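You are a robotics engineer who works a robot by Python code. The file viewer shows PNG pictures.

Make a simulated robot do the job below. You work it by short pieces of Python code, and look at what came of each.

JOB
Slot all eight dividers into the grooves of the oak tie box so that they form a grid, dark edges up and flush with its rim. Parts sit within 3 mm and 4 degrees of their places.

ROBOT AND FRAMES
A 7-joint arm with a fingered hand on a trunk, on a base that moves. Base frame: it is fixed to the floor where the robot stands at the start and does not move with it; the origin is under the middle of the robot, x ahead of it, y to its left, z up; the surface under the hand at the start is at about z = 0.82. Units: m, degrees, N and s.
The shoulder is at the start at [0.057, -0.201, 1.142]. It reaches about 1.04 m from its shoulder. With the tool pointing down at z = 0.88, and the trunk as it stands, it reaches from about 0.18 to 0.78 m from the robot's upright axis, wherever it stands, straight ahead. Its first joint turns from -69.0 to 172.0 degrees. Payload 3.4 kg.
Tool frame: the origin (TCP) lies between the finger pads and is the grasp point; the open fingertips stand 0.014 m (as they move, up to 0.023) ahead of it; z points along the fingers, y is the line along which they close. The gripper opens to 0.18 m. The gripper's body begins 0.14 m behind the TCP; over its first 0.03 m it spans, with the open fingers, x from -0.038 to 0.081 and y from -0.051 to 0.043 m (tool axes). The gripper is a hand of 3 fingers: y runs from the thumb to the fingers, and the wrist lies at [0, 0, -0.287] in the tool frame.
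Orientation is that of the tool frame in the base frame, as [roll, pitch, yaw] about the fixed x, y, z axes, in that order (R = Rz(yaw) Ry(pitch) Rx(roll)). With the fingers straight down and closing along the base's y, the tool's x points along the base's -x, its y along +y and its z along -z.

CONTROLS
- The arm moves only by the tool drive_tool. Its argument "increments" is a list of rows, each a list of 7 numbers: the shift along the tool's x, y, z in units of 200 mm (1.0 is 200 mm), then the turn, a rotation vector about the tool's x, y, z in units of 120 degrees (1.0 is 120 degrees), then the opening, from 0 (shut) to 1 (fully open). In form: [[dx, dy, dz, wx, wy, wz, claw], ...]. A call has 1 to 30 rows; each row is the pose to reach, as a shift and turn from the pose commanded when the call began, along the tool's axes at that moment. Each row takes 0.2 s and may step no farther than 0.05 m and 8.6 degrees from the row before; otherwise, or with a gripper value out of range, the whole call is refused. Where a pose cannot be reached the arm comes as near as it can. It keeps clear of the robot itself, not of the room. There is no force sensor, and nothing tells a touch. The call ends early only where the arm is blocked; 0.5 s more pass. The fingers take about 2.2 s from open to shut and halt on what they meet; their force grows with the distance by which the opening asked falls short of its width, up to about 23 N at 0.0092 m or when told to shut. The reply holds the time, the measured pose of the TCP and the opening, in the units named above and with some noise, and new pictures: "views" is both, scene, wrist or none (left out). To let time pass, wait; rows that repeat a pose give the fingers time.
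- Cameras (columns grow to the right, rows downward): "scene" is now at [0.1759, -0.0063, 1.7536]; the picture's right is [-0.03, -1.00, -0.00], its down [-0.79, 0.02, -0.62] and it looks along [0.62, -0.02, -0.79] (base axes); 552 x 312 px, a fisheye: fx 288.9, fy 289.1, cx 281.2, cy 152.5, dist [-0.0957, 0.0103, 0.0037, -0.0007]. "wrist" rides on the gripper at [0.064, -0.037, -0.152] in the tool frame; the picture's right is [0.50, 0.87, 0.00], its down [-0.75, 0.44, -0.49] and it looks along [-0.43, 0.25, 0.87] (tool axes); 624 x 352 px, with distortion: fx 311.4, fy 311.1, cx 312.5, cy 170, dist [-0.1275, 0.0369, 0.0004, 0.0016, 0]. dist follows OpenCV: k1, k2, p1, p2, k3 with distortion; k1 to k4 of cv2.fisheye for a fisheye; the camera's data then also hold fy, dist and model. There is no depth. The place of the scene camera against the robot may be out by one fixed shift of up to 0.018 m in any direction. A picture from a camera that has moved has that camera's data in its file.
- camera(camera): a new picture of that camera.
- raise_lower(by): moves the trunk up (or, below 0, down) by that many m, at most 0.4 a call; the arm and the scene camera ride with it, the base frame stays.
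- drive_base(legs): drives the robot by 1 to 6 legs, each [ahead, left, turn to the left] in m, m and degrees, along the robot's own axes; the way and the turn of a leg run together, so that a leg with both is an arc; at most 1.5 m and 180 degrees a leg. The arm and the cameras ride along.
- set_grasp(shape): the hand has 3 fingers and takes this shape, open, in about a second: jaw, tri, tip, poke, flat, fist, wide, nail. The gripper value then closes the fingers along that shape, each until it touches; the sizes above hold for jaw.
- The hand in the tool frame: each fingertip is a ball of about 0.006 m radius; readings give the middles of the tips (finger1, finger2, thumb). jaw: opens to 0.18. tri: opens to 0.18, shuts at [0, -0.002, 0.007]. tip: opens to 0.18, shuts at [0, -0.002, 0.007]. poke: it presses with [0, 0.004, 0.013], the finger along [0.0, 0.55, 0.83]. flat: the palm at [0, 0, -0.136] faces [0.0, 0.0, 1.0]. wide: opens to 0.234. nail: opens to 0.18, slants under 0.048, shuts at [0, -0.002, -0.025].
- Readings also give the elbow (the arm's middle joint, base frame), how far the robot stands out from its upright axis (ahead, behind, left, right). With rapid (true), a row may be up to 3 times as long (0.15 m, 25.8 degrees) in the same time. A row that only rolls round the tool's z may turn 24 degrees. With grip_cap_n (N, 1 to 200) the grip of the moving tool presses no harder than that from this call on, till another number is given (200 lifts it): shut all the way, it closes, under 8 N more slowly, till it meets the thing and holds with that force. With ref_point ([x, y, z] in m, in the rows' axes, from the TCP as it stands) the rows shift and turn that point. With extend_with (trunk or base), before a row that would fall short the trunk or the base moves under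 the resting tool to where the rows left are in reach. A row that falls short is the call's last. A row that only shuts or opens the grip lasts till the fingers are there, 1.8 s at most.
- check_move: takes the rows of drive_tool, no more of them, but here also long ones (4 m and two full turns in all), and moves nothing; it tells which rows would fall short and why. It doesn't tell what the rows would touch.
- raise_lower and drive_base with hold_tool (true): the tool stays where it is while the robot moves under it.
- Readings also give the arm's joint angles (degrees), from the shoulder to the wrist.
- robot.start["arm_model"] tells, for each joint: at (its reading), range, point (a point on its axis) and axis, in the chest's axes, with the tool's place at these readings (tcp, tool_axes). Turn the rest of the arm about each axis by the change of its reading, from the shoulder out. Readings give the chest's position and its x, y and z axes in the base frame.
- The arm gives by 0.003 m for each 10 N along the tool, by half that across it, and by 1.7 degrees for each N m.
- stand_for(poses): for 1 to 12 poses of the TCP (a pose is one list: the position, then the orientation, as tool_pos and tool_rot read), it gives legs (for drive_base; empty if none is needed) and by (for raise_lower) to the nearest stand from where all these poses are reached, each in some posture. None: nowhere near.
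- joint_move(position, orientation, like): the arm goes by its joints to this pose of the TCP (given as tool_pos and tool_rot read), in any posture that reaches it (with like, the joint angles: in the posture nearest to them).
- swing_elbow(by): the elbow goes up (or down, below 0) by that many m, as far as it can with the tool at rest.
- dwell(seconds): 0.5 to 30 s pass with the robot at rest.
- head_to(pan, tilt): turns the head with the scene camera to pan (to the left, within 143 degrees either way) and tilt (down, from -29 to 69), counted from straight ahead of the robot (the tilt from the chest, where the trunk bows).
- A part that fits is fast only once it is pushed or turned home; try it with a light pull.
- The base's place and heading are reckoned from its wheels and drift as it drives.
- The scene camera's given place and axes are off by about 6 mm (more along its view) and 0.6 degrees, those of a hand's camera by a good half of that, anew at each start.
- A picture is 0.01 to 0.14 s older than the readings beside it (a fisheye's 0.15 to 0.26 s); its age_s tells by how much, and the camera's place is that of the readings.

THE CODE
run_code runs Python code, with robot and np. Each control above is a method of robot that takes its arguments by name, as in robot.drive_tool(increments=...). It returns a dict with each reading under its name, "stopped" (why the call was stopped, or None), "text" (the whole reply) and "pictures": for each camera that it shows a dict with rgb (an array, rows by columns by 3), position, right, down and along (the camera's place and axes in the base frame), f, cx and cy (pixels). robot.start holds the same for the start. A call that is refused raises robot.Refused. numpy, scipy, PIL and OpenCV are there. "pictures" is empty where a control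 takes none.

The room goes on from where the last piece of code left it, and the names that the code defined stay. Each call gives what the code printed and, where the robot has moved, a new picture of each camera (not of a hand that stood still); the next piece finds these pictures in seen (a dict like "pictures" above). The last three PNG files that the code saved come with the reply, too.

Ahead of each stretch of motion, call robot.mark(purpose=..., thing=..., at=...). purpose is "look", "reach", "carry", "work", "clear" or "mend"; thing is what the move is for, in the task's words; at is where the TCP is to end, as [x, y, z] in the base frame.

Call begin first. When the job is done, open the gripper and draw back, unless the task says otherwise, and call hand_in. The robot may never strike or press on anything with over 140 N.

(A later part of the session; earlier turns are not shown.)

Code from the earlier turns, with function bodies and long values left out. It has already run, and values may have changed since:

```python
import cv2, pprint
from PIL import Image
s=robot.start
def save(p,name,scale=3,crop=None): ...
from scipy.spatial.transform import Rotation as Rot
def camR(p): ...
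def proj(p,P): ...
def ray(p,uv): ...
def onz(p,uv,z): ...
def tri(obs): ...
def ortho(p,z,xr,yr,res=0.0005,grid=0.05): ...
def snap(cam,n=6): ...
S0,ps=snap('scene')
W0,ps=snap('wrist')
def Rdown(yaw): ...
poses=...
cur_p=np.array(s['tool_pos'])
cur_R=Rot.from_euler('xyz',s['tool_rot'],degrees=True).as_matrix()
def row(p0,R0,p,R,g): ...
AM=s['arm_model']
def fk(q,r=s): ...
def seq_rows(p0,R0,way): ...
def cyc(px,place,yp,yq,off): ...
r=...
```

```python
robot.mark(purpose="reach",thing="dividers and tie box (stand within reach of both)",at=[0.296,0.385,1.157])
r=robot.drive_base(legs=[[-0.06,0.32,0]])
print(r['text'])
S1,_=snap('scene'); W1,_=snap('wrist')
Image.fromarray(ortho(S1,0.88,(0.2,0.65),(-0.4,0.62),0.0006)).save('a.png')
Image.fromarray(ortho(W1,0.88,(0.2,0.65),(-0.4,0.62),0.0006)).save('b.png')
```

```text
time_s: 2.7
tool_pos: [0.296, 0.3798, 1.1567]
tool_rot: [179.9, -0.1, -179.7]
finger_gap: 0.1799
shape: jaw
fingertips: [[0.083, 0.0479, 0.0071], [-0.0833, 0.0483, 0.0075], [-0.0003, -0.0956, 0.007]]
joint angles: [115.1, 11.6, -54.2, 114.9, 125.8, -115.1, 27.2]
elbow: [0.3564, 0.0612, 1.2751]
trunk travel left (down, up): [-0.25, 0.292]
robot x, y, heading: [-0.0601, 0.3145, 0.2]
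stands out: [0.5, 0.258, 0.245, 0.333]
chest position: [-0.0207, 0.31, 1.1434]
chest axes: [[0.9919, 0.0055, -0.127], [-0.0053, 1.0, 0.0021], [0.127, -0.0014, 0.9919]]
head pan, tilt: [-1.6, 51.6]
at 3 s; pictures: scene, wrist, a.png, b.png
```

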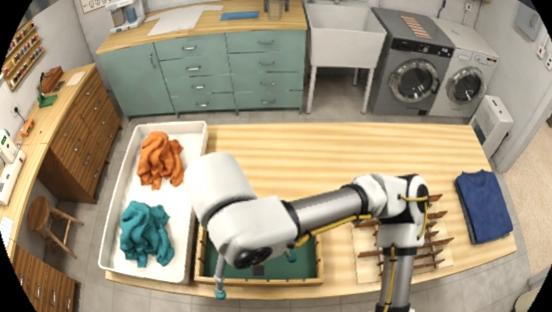

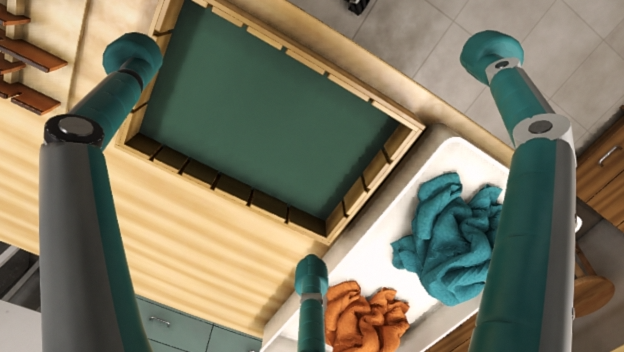

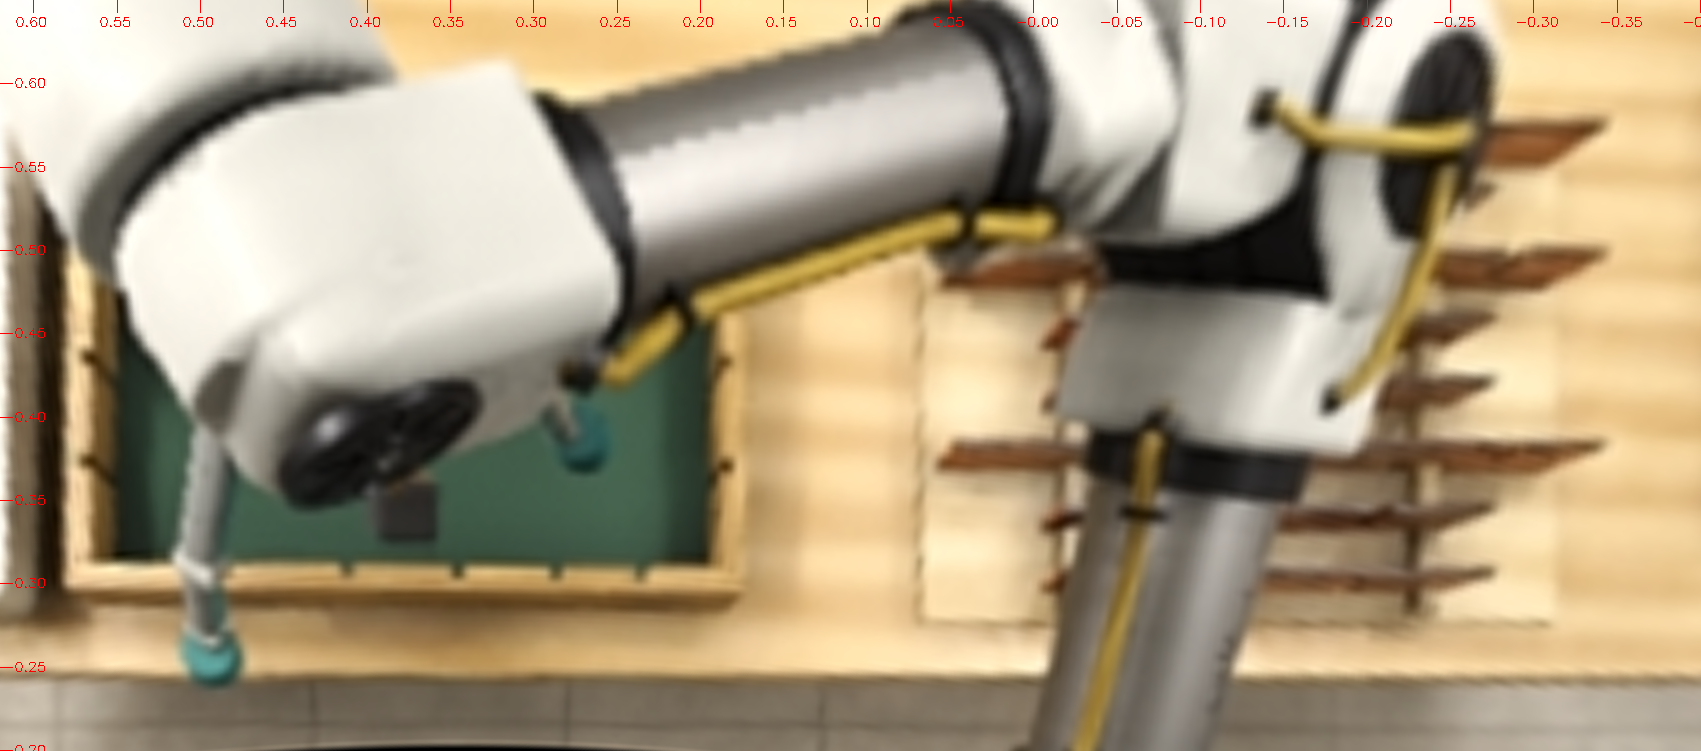

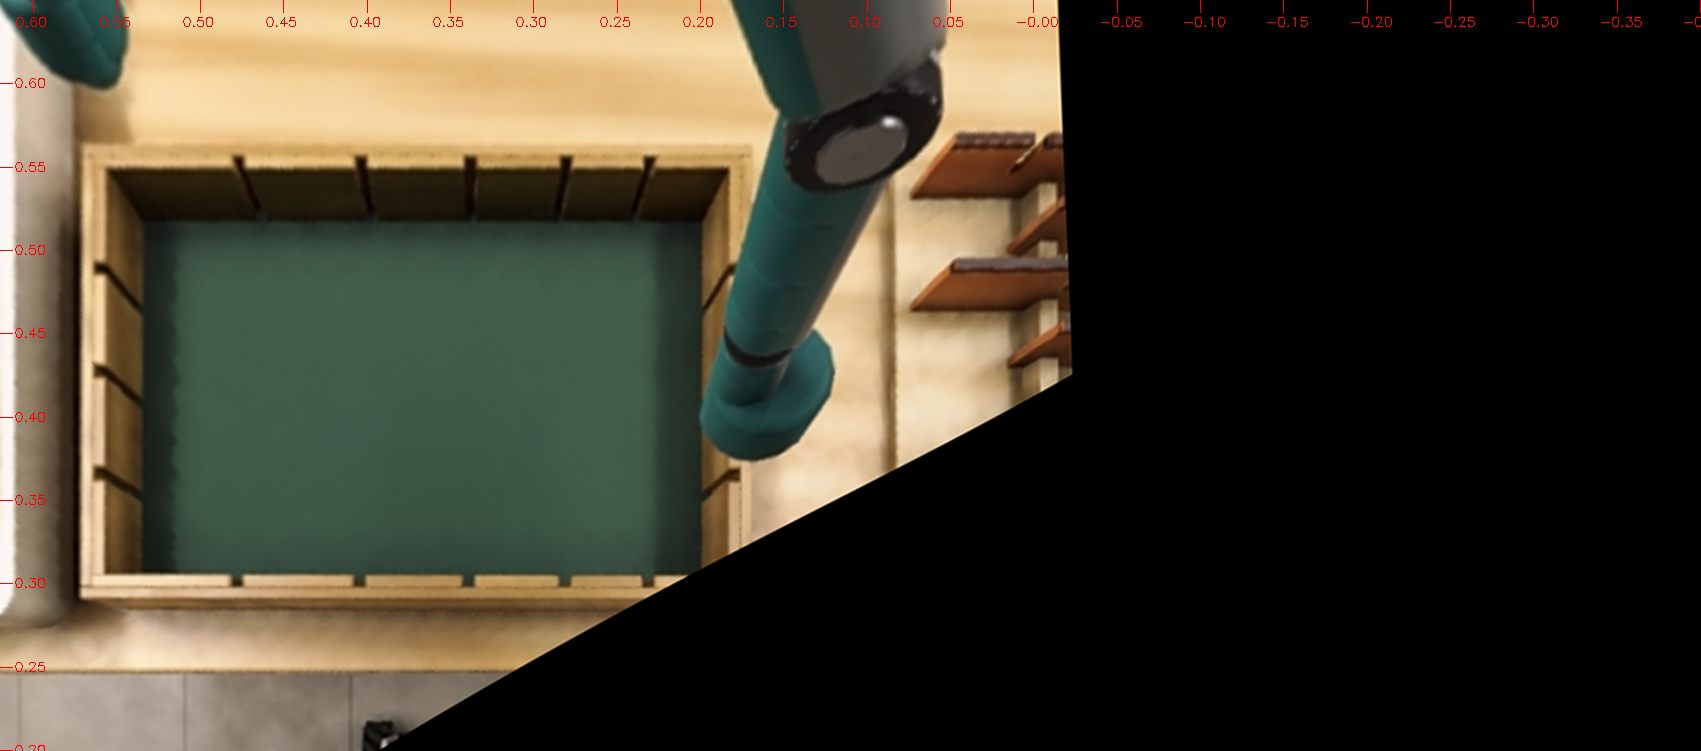

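```python
Image.fromarray(ortho(W1,0.88,(0.28,0.58),(0.16,0.59),0.00025,0.01*2)).save('a.png')
Image.fromarray(ortho(W0,0.88,(0.28,0.58),(0.16,0.59),0.00025,0.01*2)).save('b.png')
save(W1,'c.png',5,(100,0,440,260))
```

```text
at 3 s; pictures: a.png, b.png, c.png
```

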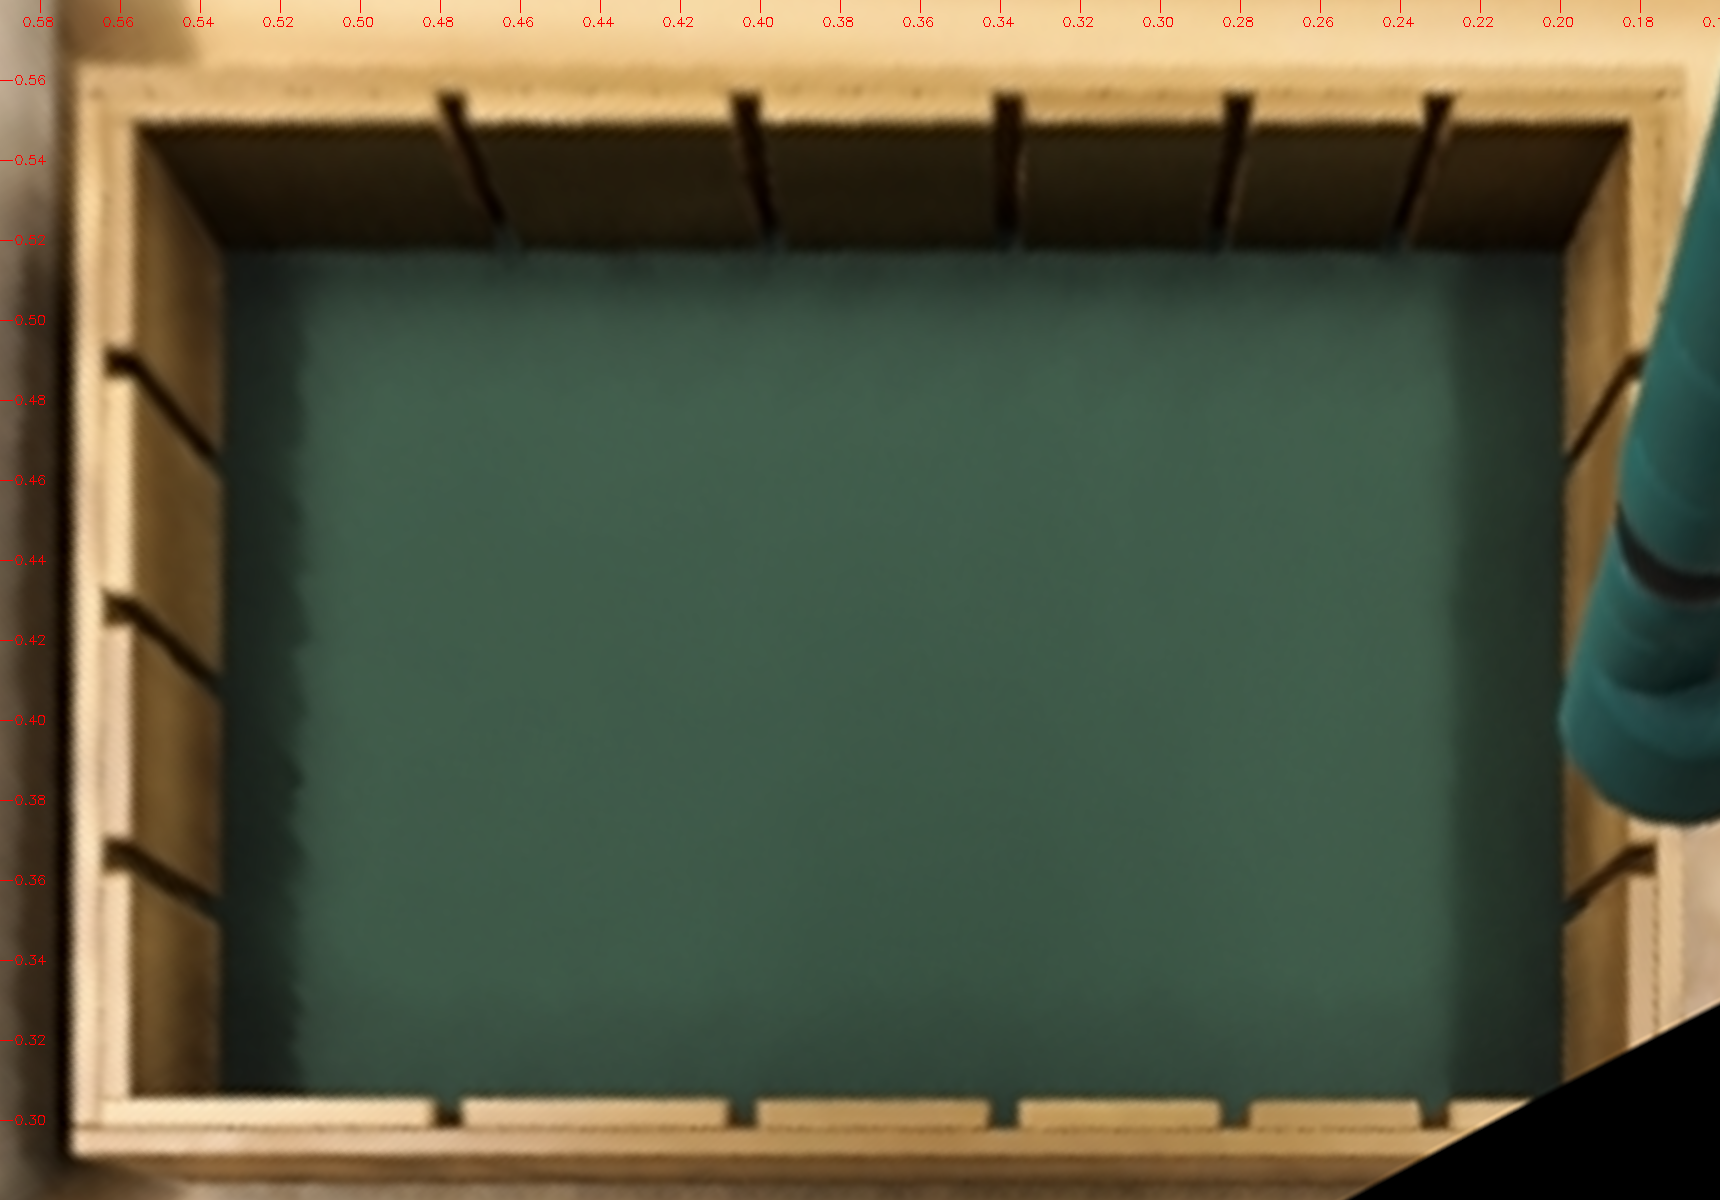

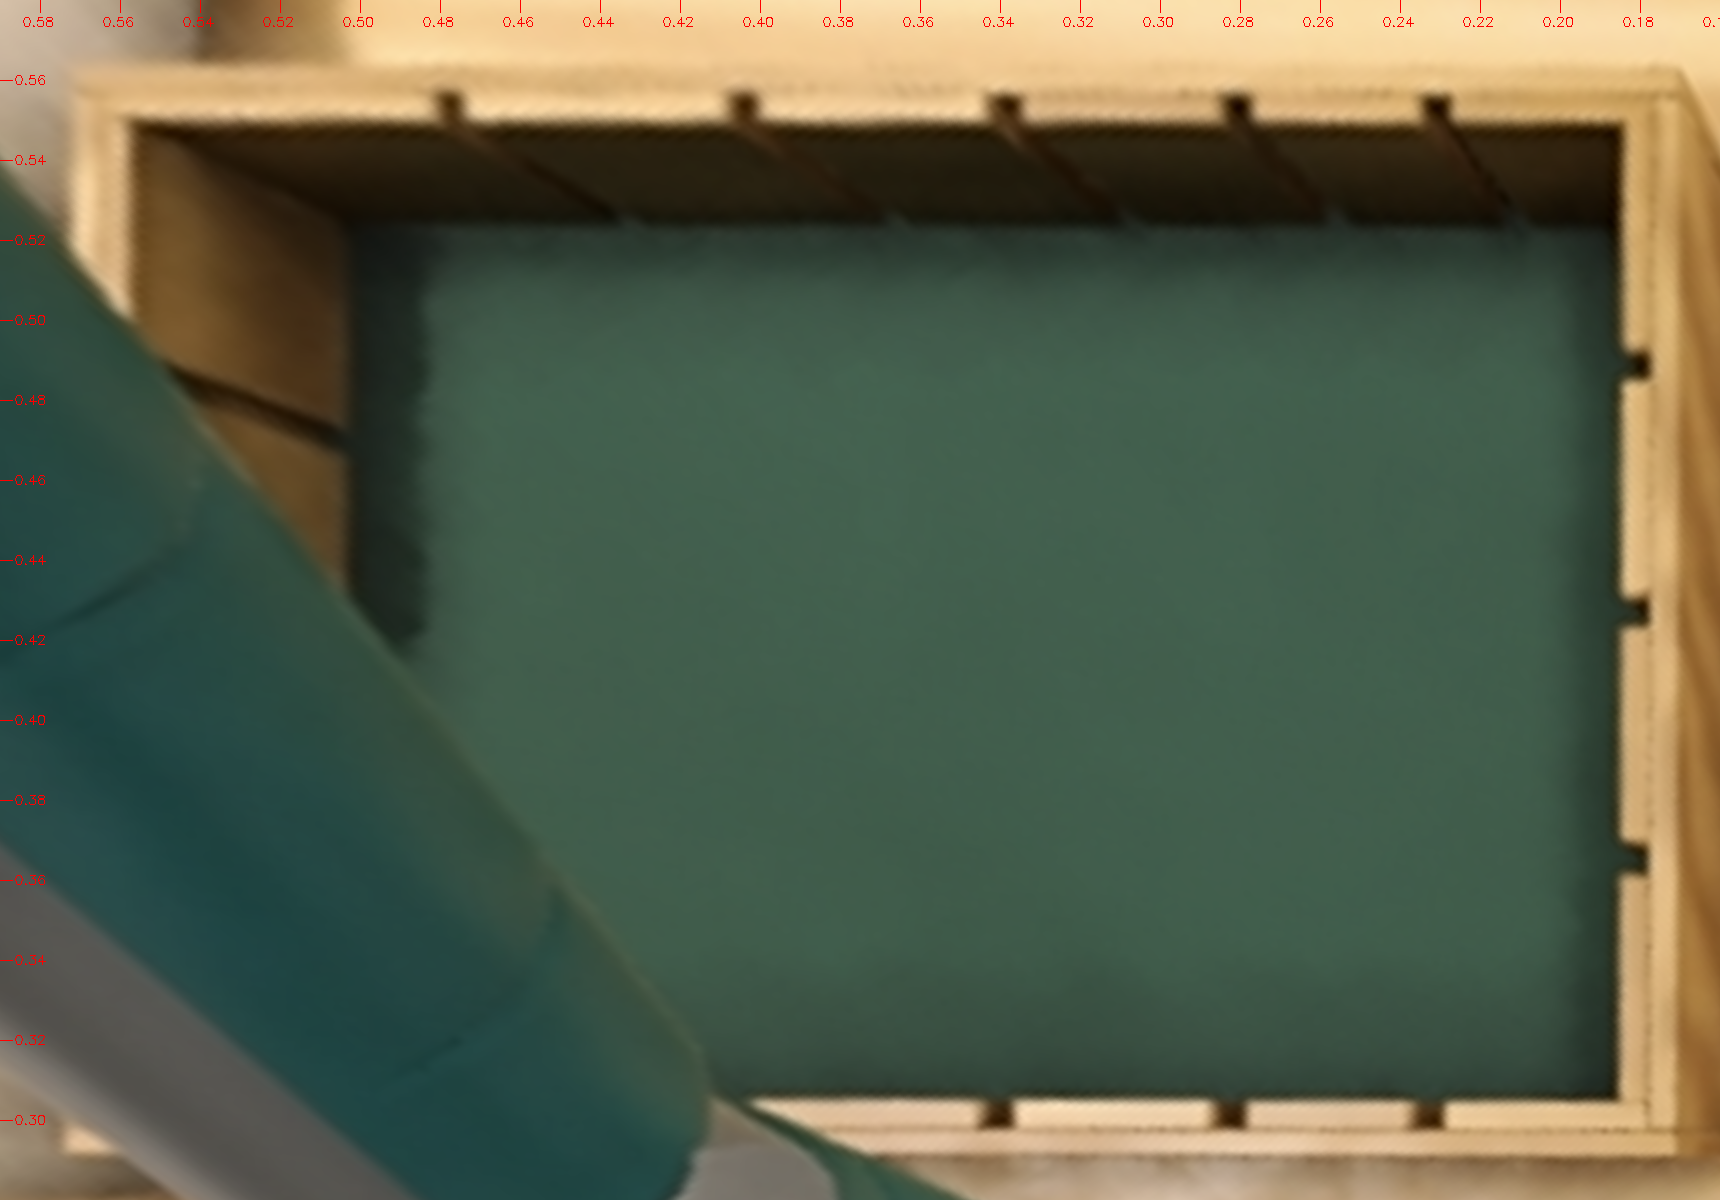

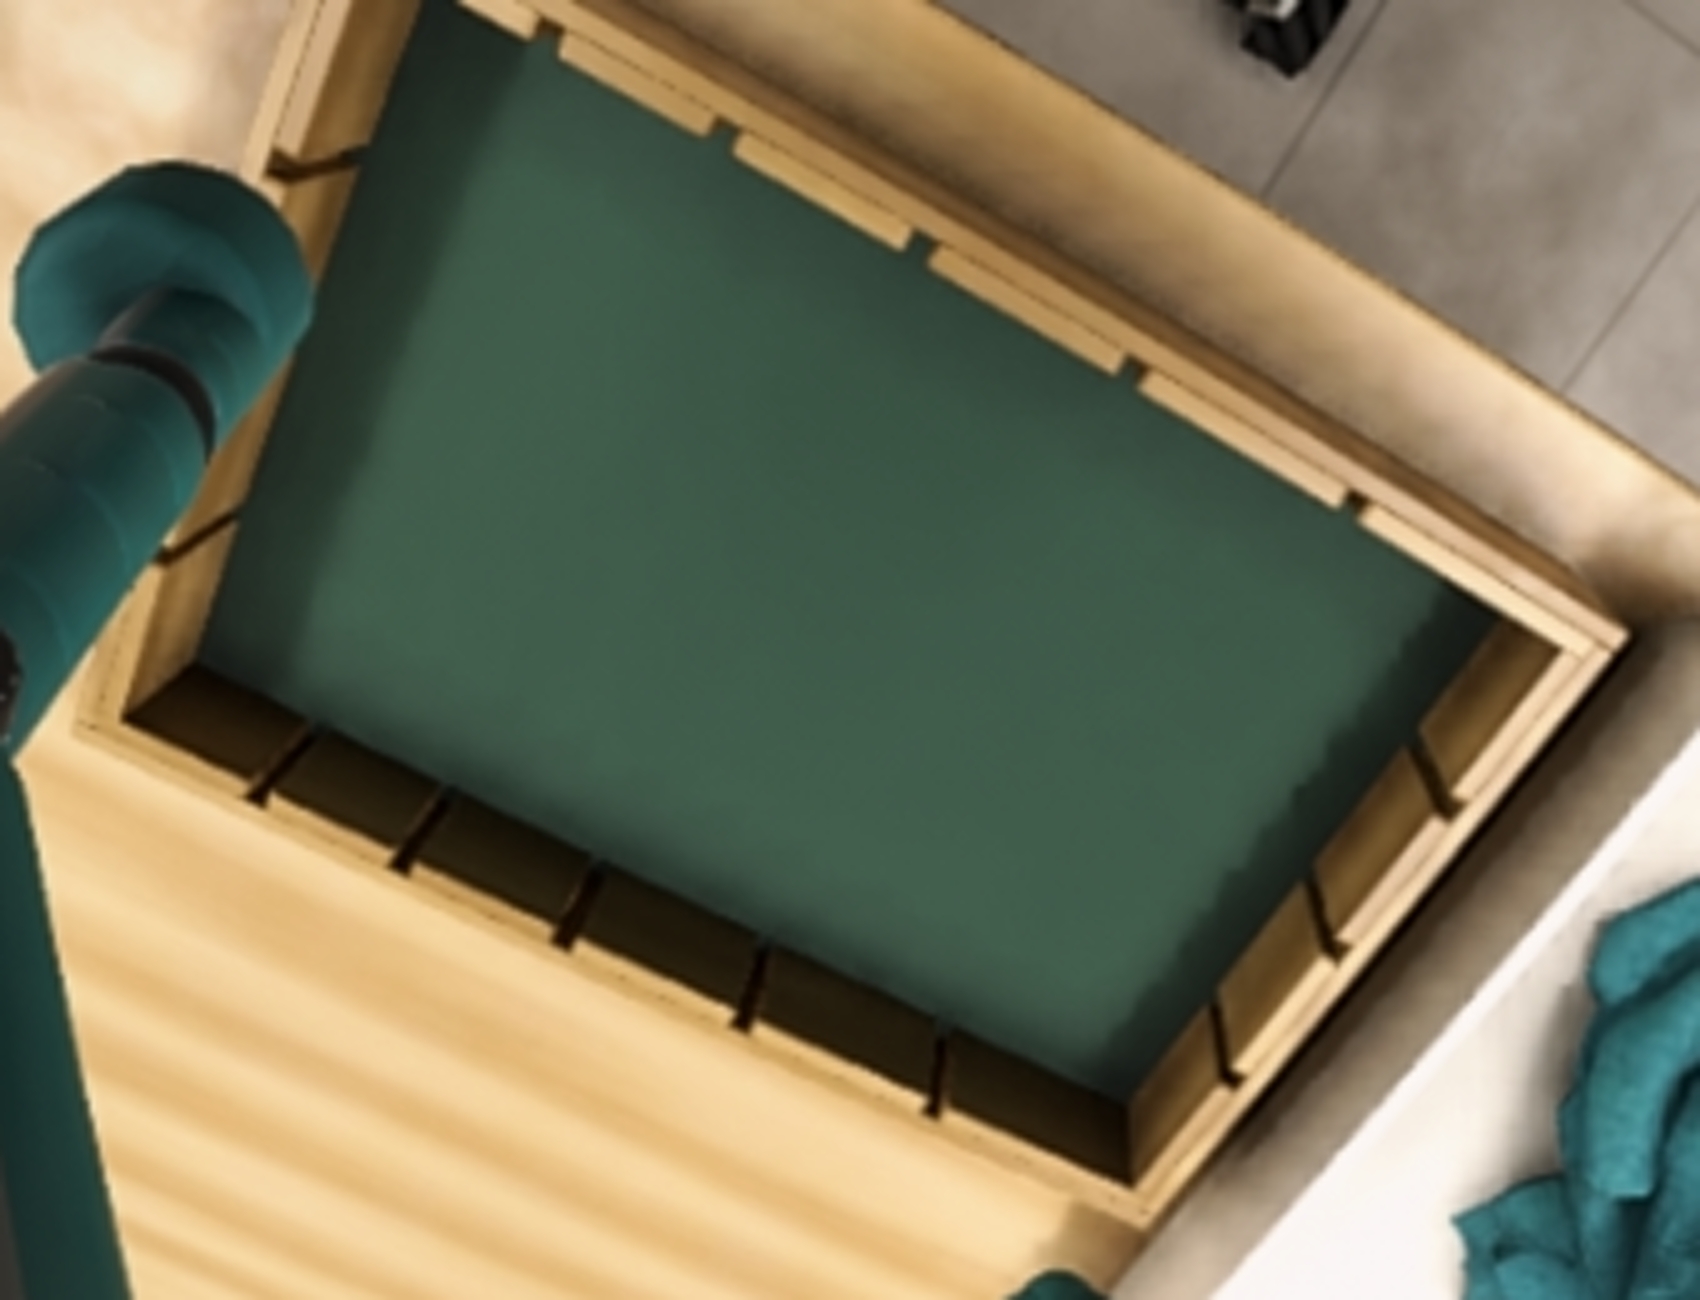

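```python
LOG=[]
def Rof(r): return Rot.from_euler('xyz',r['tool_rot'],degrees=True).as_matrix()
state={'r':r,'g':1.0}
def smooth(n):
    t=np.arange(1,n+1)/n
    return t*t*(3-2*t)
def trap(n,a=0.25):
    t=np.arange(1,n+1)/n; v=1/(1-a)
    return np.where(t<a,v*t*t/(2*a),np.where(t>1-a,1-v*(1-t)**2/(2*a),v*(t-a/2)))
def send(poses,p0,R0,**kw):
    rows=[row(p0,R0,p,R,float(g)) for p,R,g in poses]
    r=robot.drive_tool(increments=rows,**kw)
    state['r']=r; state['g']=poses[-1][2]; LOG.append(r)
    if r['stopped']: print('STOPPED',r['stopped'])
    return r
def line(p0,R0,g0,p1,R1,g1,vmax=0.045,wmax=8.0,nmin=2):
    rv=Rot.from_matrix(R0.T@R1).as_rotvec()
    n=int(max(nmin,np.ceil(max(np.linalg.norm(np.array(p1)-p0)/vmax,np.degrees(np.linalg.norm(rv))/wmax)/0.75)))
    return [(p0+(np.array(p1)-p0)*u,R0@Rot.from_rotvec(rv*u).as_matrix(),g0+(g1-g0)*u) for u in trap(n)]
def goto(p1,R1,g1=None,**kw):
    r=state['r'];p0=np.array(r['tool_pos']);R0=Rof(r)
    lk={k:kw.pop(k) for k in ('vmax','wmax','nmin') if k in kw}
    return send(line(p0,R0,state['g'],p1,R1,state['g'] if g1 is None else g1,**lk),p0,R0,**kw)
def brief(r):
    print({k:r[k] for k in ('time_s','tool_pos','tool_rot','finger_gap','fingertips','joint angles','elbow','chest position','stopped')})
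W1['rd']=r; W0['rd']=s
robot.mark(purpose="reach",thing="first short divider (notches up)",at=[0.417,-0.145,0.875])
r=goto([0.335,0.17,1.105],Rdown(135)); brief(r)
W2,ps=snap('wrist'); W2['rd']=r
print([ (q['pictures']['wrist']['position'],q['pictures']['wrist']['age_s']) for q in ps])
Image.fromarray(ortho(W2,0.88,(0.2,0.65),(-0.4,0.62),0.0006)).save('b.png')
```

```text
{'time_s': 5.5, 'tool_pos': [0.3349, 0.1714, 1.106], 'tool_rot': [-179.9, 0.3, 135.0], 'finger_gap': 0.1799, 'fingertips': [[0.083, 0.0479, 0.0071], [-0.0833, 0.0483, 0.0075], [-0.0003, -0.0956, 0.007]], 'joint angles': [125.7, 49.3, -73.3, 129.9, 130.0, -105.5, 44.2], 'elbow': [0.2341, -0.1574, 1.2844], 'chest position': [-0.0202, 0.3063, 1.144], 'stopped': None}
[(array([0.2625, 0.1908, 1.2569]), 0.042), (array([0.2625, 0.1908, 1.2569]), 0.042), (array([0.2625, 0.1908, 1.2569]), 0.042), (array([0.2625, 0.1908, 1.2569]), 0.042), (array([0.2625, 0.1908, 1.2569]), 0.042), (array([0.2625, 0.1908, 1.2569]), 0.042)]
at 6 s; pictures: scene, wrist, b.png
```

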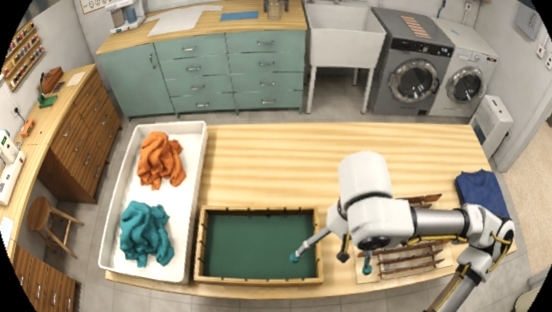

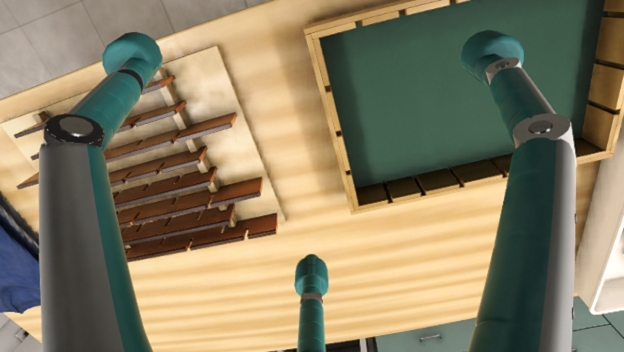

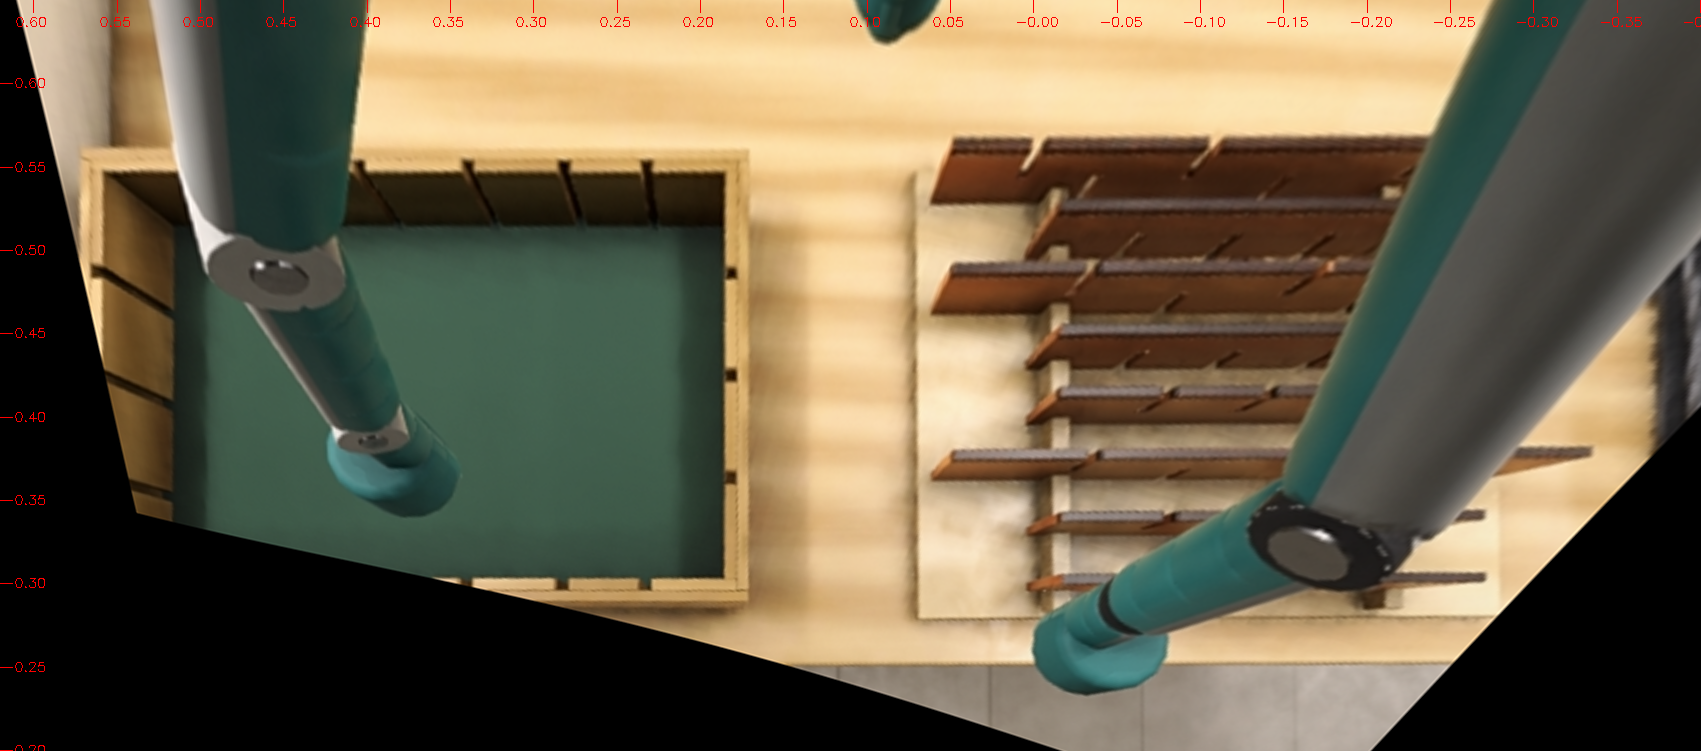

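```python
S2,_=snap('scene')
r=goto([0.385,-0.08,1.03],Rdown(90)); brief(r)
W3,ps=snap('wrist'); W3['rd']=r
Image.fromarray(ortho(W3,0.88,(0.27,0.60),(-0.36,0.08),0.00025,0.02)).save('b.png')
save(W3,'a.png',3)
for W in (W0,W1,W2,W3):
    R=Rof(W['rd']); print(np.round(R.T@(W['position']-np.array(W['rd']['tool_pos'])),4), np.round(camR(W)@R,4).tolist())
```

```text
{'time_s': 7.6, 'tool_pos': [0.3836, -0.0823, 1.0281], 'tool_rot': [-180.0, -0.4, 89.8], 'finger_gap': 0.1799, 'fingertips': [[0.083, 0.0479, 0.0071], [-0.0833, 0.0483, 0.0075], [-0.0003, -0.0956, 0.007]], 'joint angles': [116.0, 79.3, -80.2, 124.1, 109.8, -111.1, 49.2], 'elbow': [0.0978, -0.2604, 1.1804], 'chest position': [-0.0216, 0.3054, 1.1444], 'stopped': None}
[ 0.0631 -0.0363 -0.1513] [[0.499, 0.8666, 0.0004], [-0.7535, 0.4341, -0.4938], [-0.4281, 0.2461, 0.8696]]
[ 0.064  -0.0374 -0.1514] [[0.5003, 0.8659, 0.0002], [-0.7538, 0.4356, -0.4921], [-0.4261, 0.2461, 0.8706]]
[ 0.0641 -0.0377 -0.1512] [[0.5014, 0.8652, -0.0016], [-0.7534, 0.4357, -0.4925], [-0.4254, 0.2481, 0.8703]]
[ 0.0638 -0.0356 -0.152 ] [[0.5008, 0.8655, 0.0012], [-0.7533, 0.4365, -0.492], [-0.4263, 0.2455, 0.8706]]
at 8 s; pictures: scene, wrist, b.png, a.png
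```

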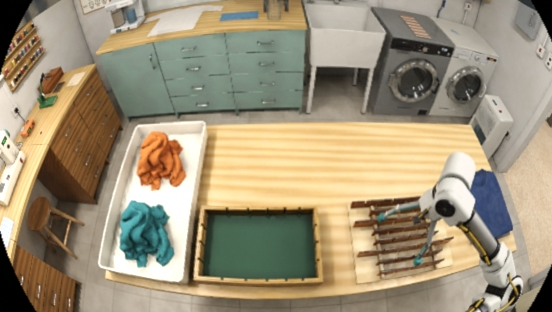

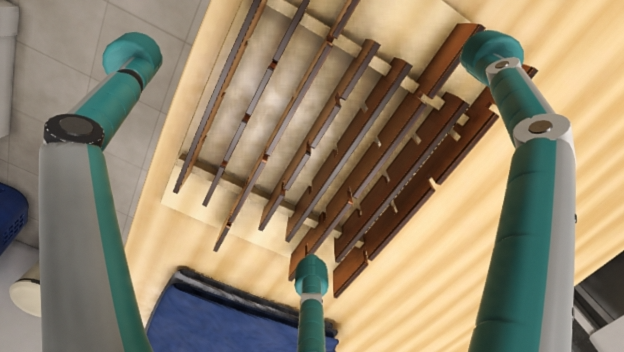

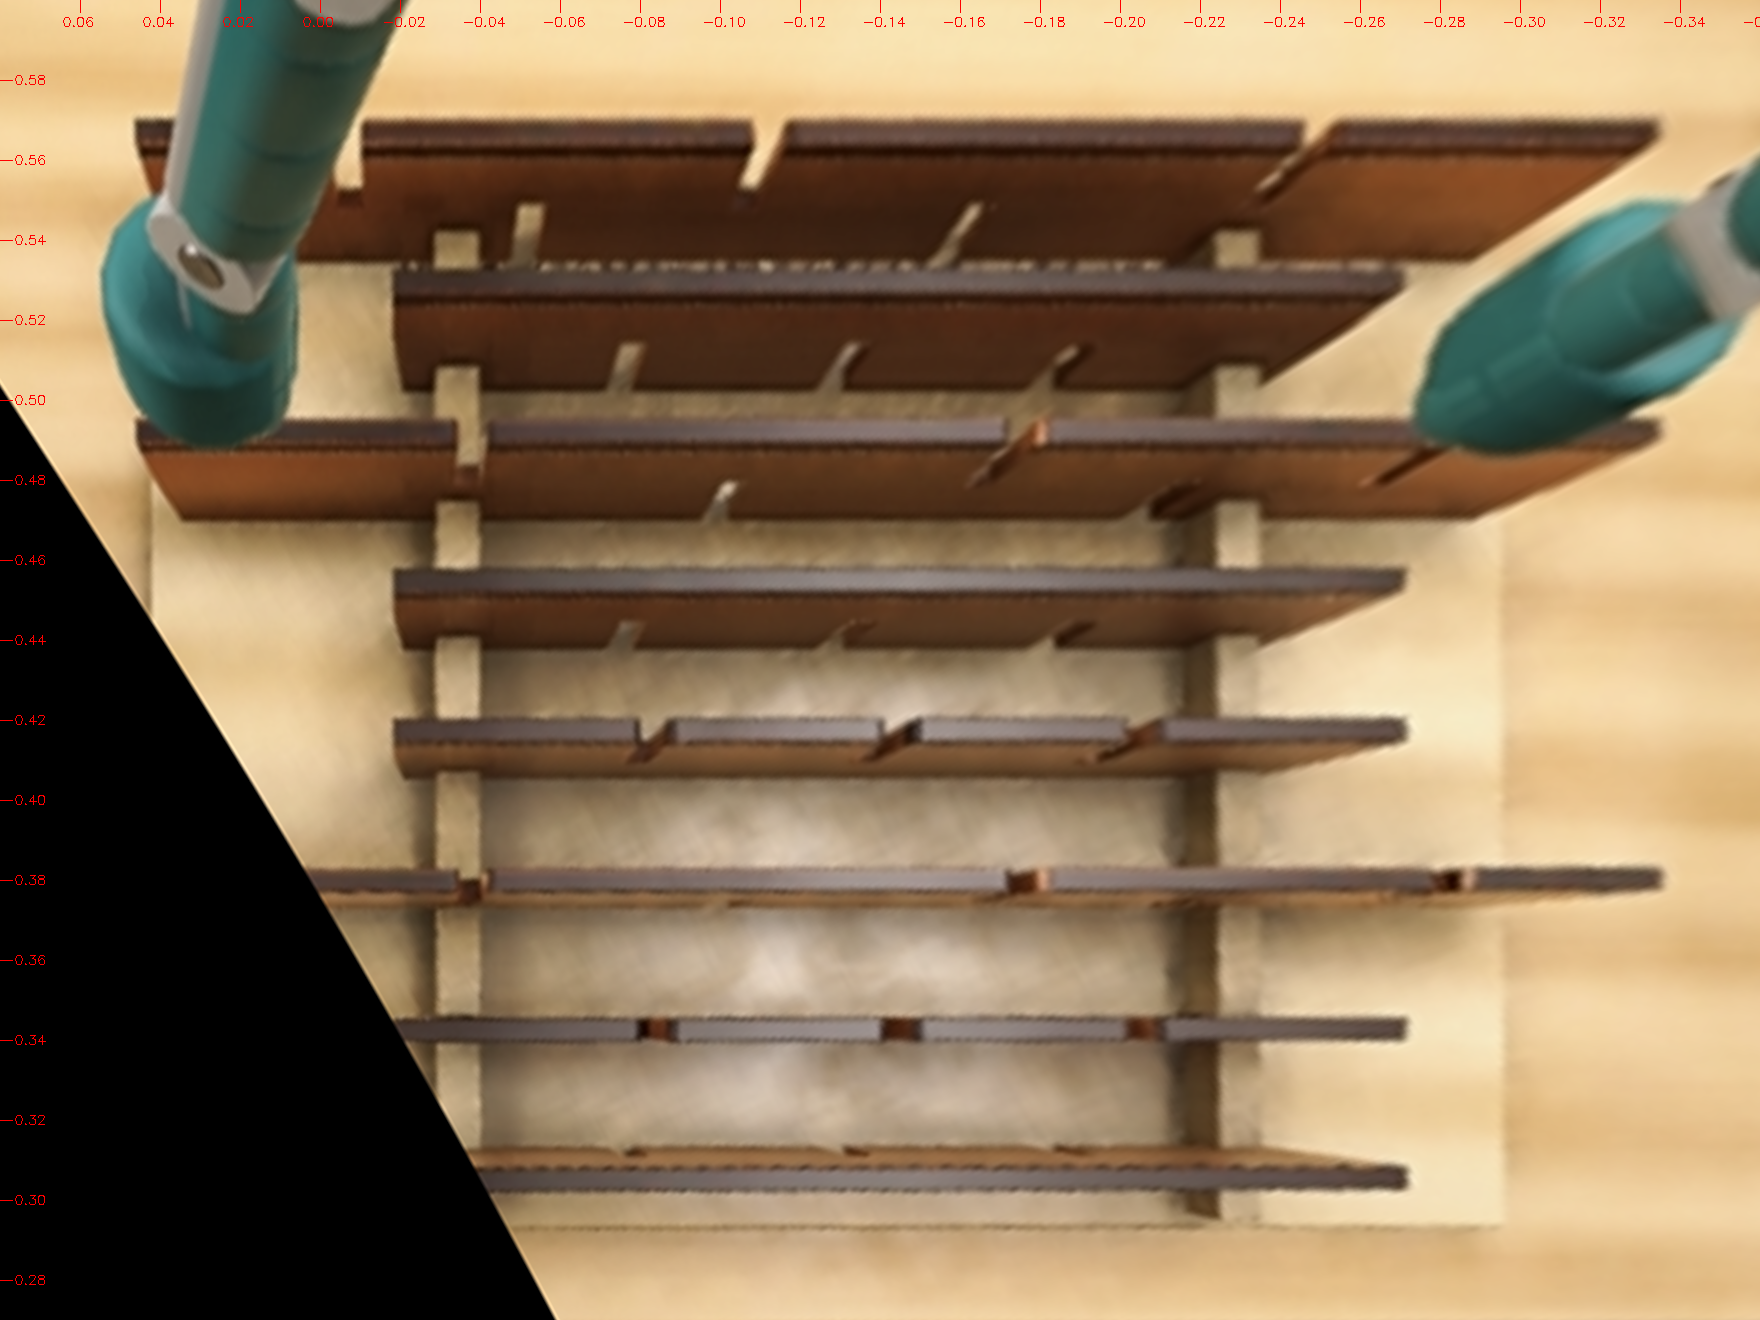

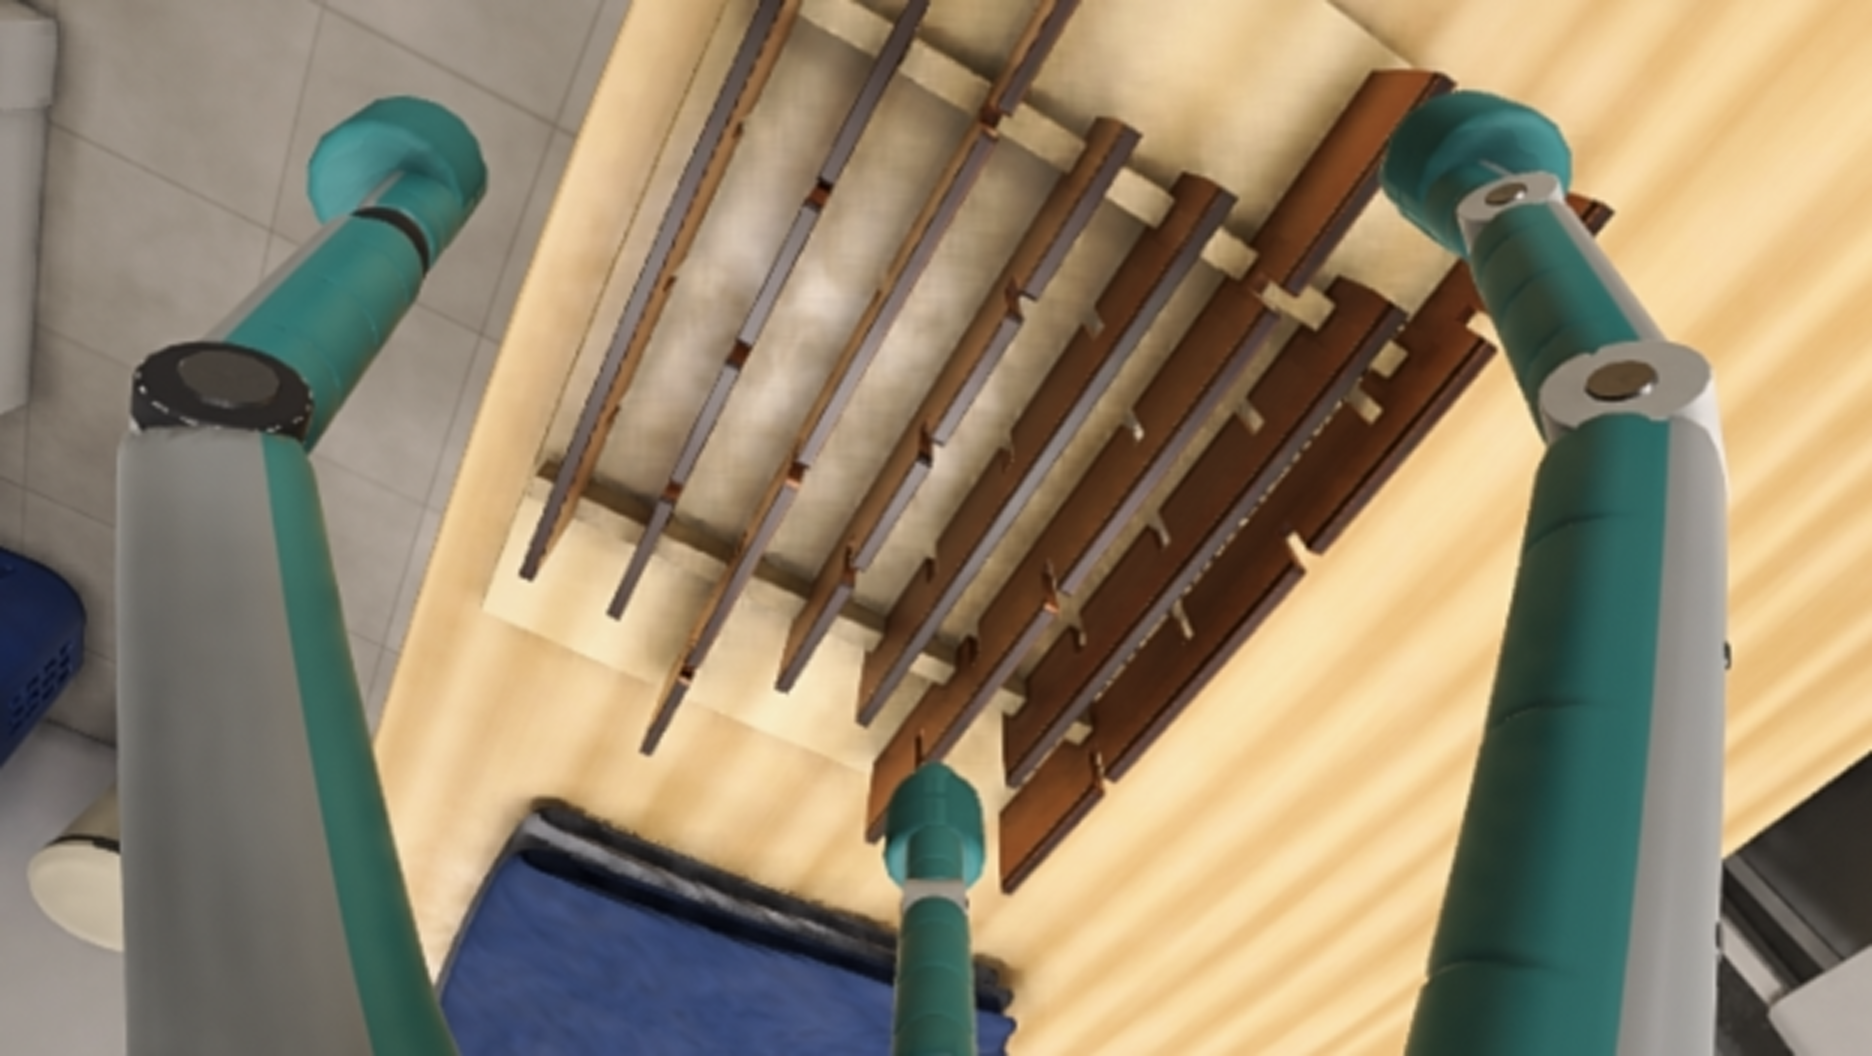

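```python
def orthoP(p,O,U,V,ur,vr,res,grid=0.01):
    us=np.arange(ur[0],ur[1],res); vs=np.arange(vr[1],vr[0],-res)
    Vv,Uu=np.meshgrid(vs,us,indexing='ij')
    P=np.array(O)+Uu[...,None]*np.array(U)+Vv[...,None]*np.array(V)
    uv=proj(p,P).astype(np.float32)
    im=np.ascontiguousarray(cv2.remap(p['rgb'],uv[...,0],uv[...,1],cv2.INTER_CUBIC))
    for u in np.arange(np.ceil(ur[0]/grid)*grid,ur[1],grid):
        c=int(round((u-ur[0])/res)); cv2.line(im,(c,0),(c,8),(0,0,255),1); cv2.putText(im,'%d'%round(u*1000),(c-14,20),0,0.35,(0,0,255),1)
    for v in np.arange(np.ceil(vr[0]/grid)*grid,vr[1],grid):
        c=int(round((vr[1]-v)/res)); cv2.line(im,(0,c),(8,c),(0,0,255),1); cv2.putText(im,'%d'%round(v*1000),(10,c+4),0,0.35,(0,0,255),1)
    return im
ims=[orthoP(W3,[x,0,0],[0,-1,0],[0,0,1],(-0.06,0.35),(0.82,0.895),0.00022) for x in (0.5645,0.5272,0.4897)]
ims.append(orthoP(W2,[0.5635,0,0],[0,-1,0],[0,0,1],(-0.06,0.35),(0.82,0.895),0.00022))
Image.fromarray(np.vstack(ims)).save('a.png')
save(W3,'b.png',8,(300,50,520,240))
save(W3,'c.png',8,(165,30,385,260))
```

```text
at 8 s; pictures: a.png, b.png, c.png
```

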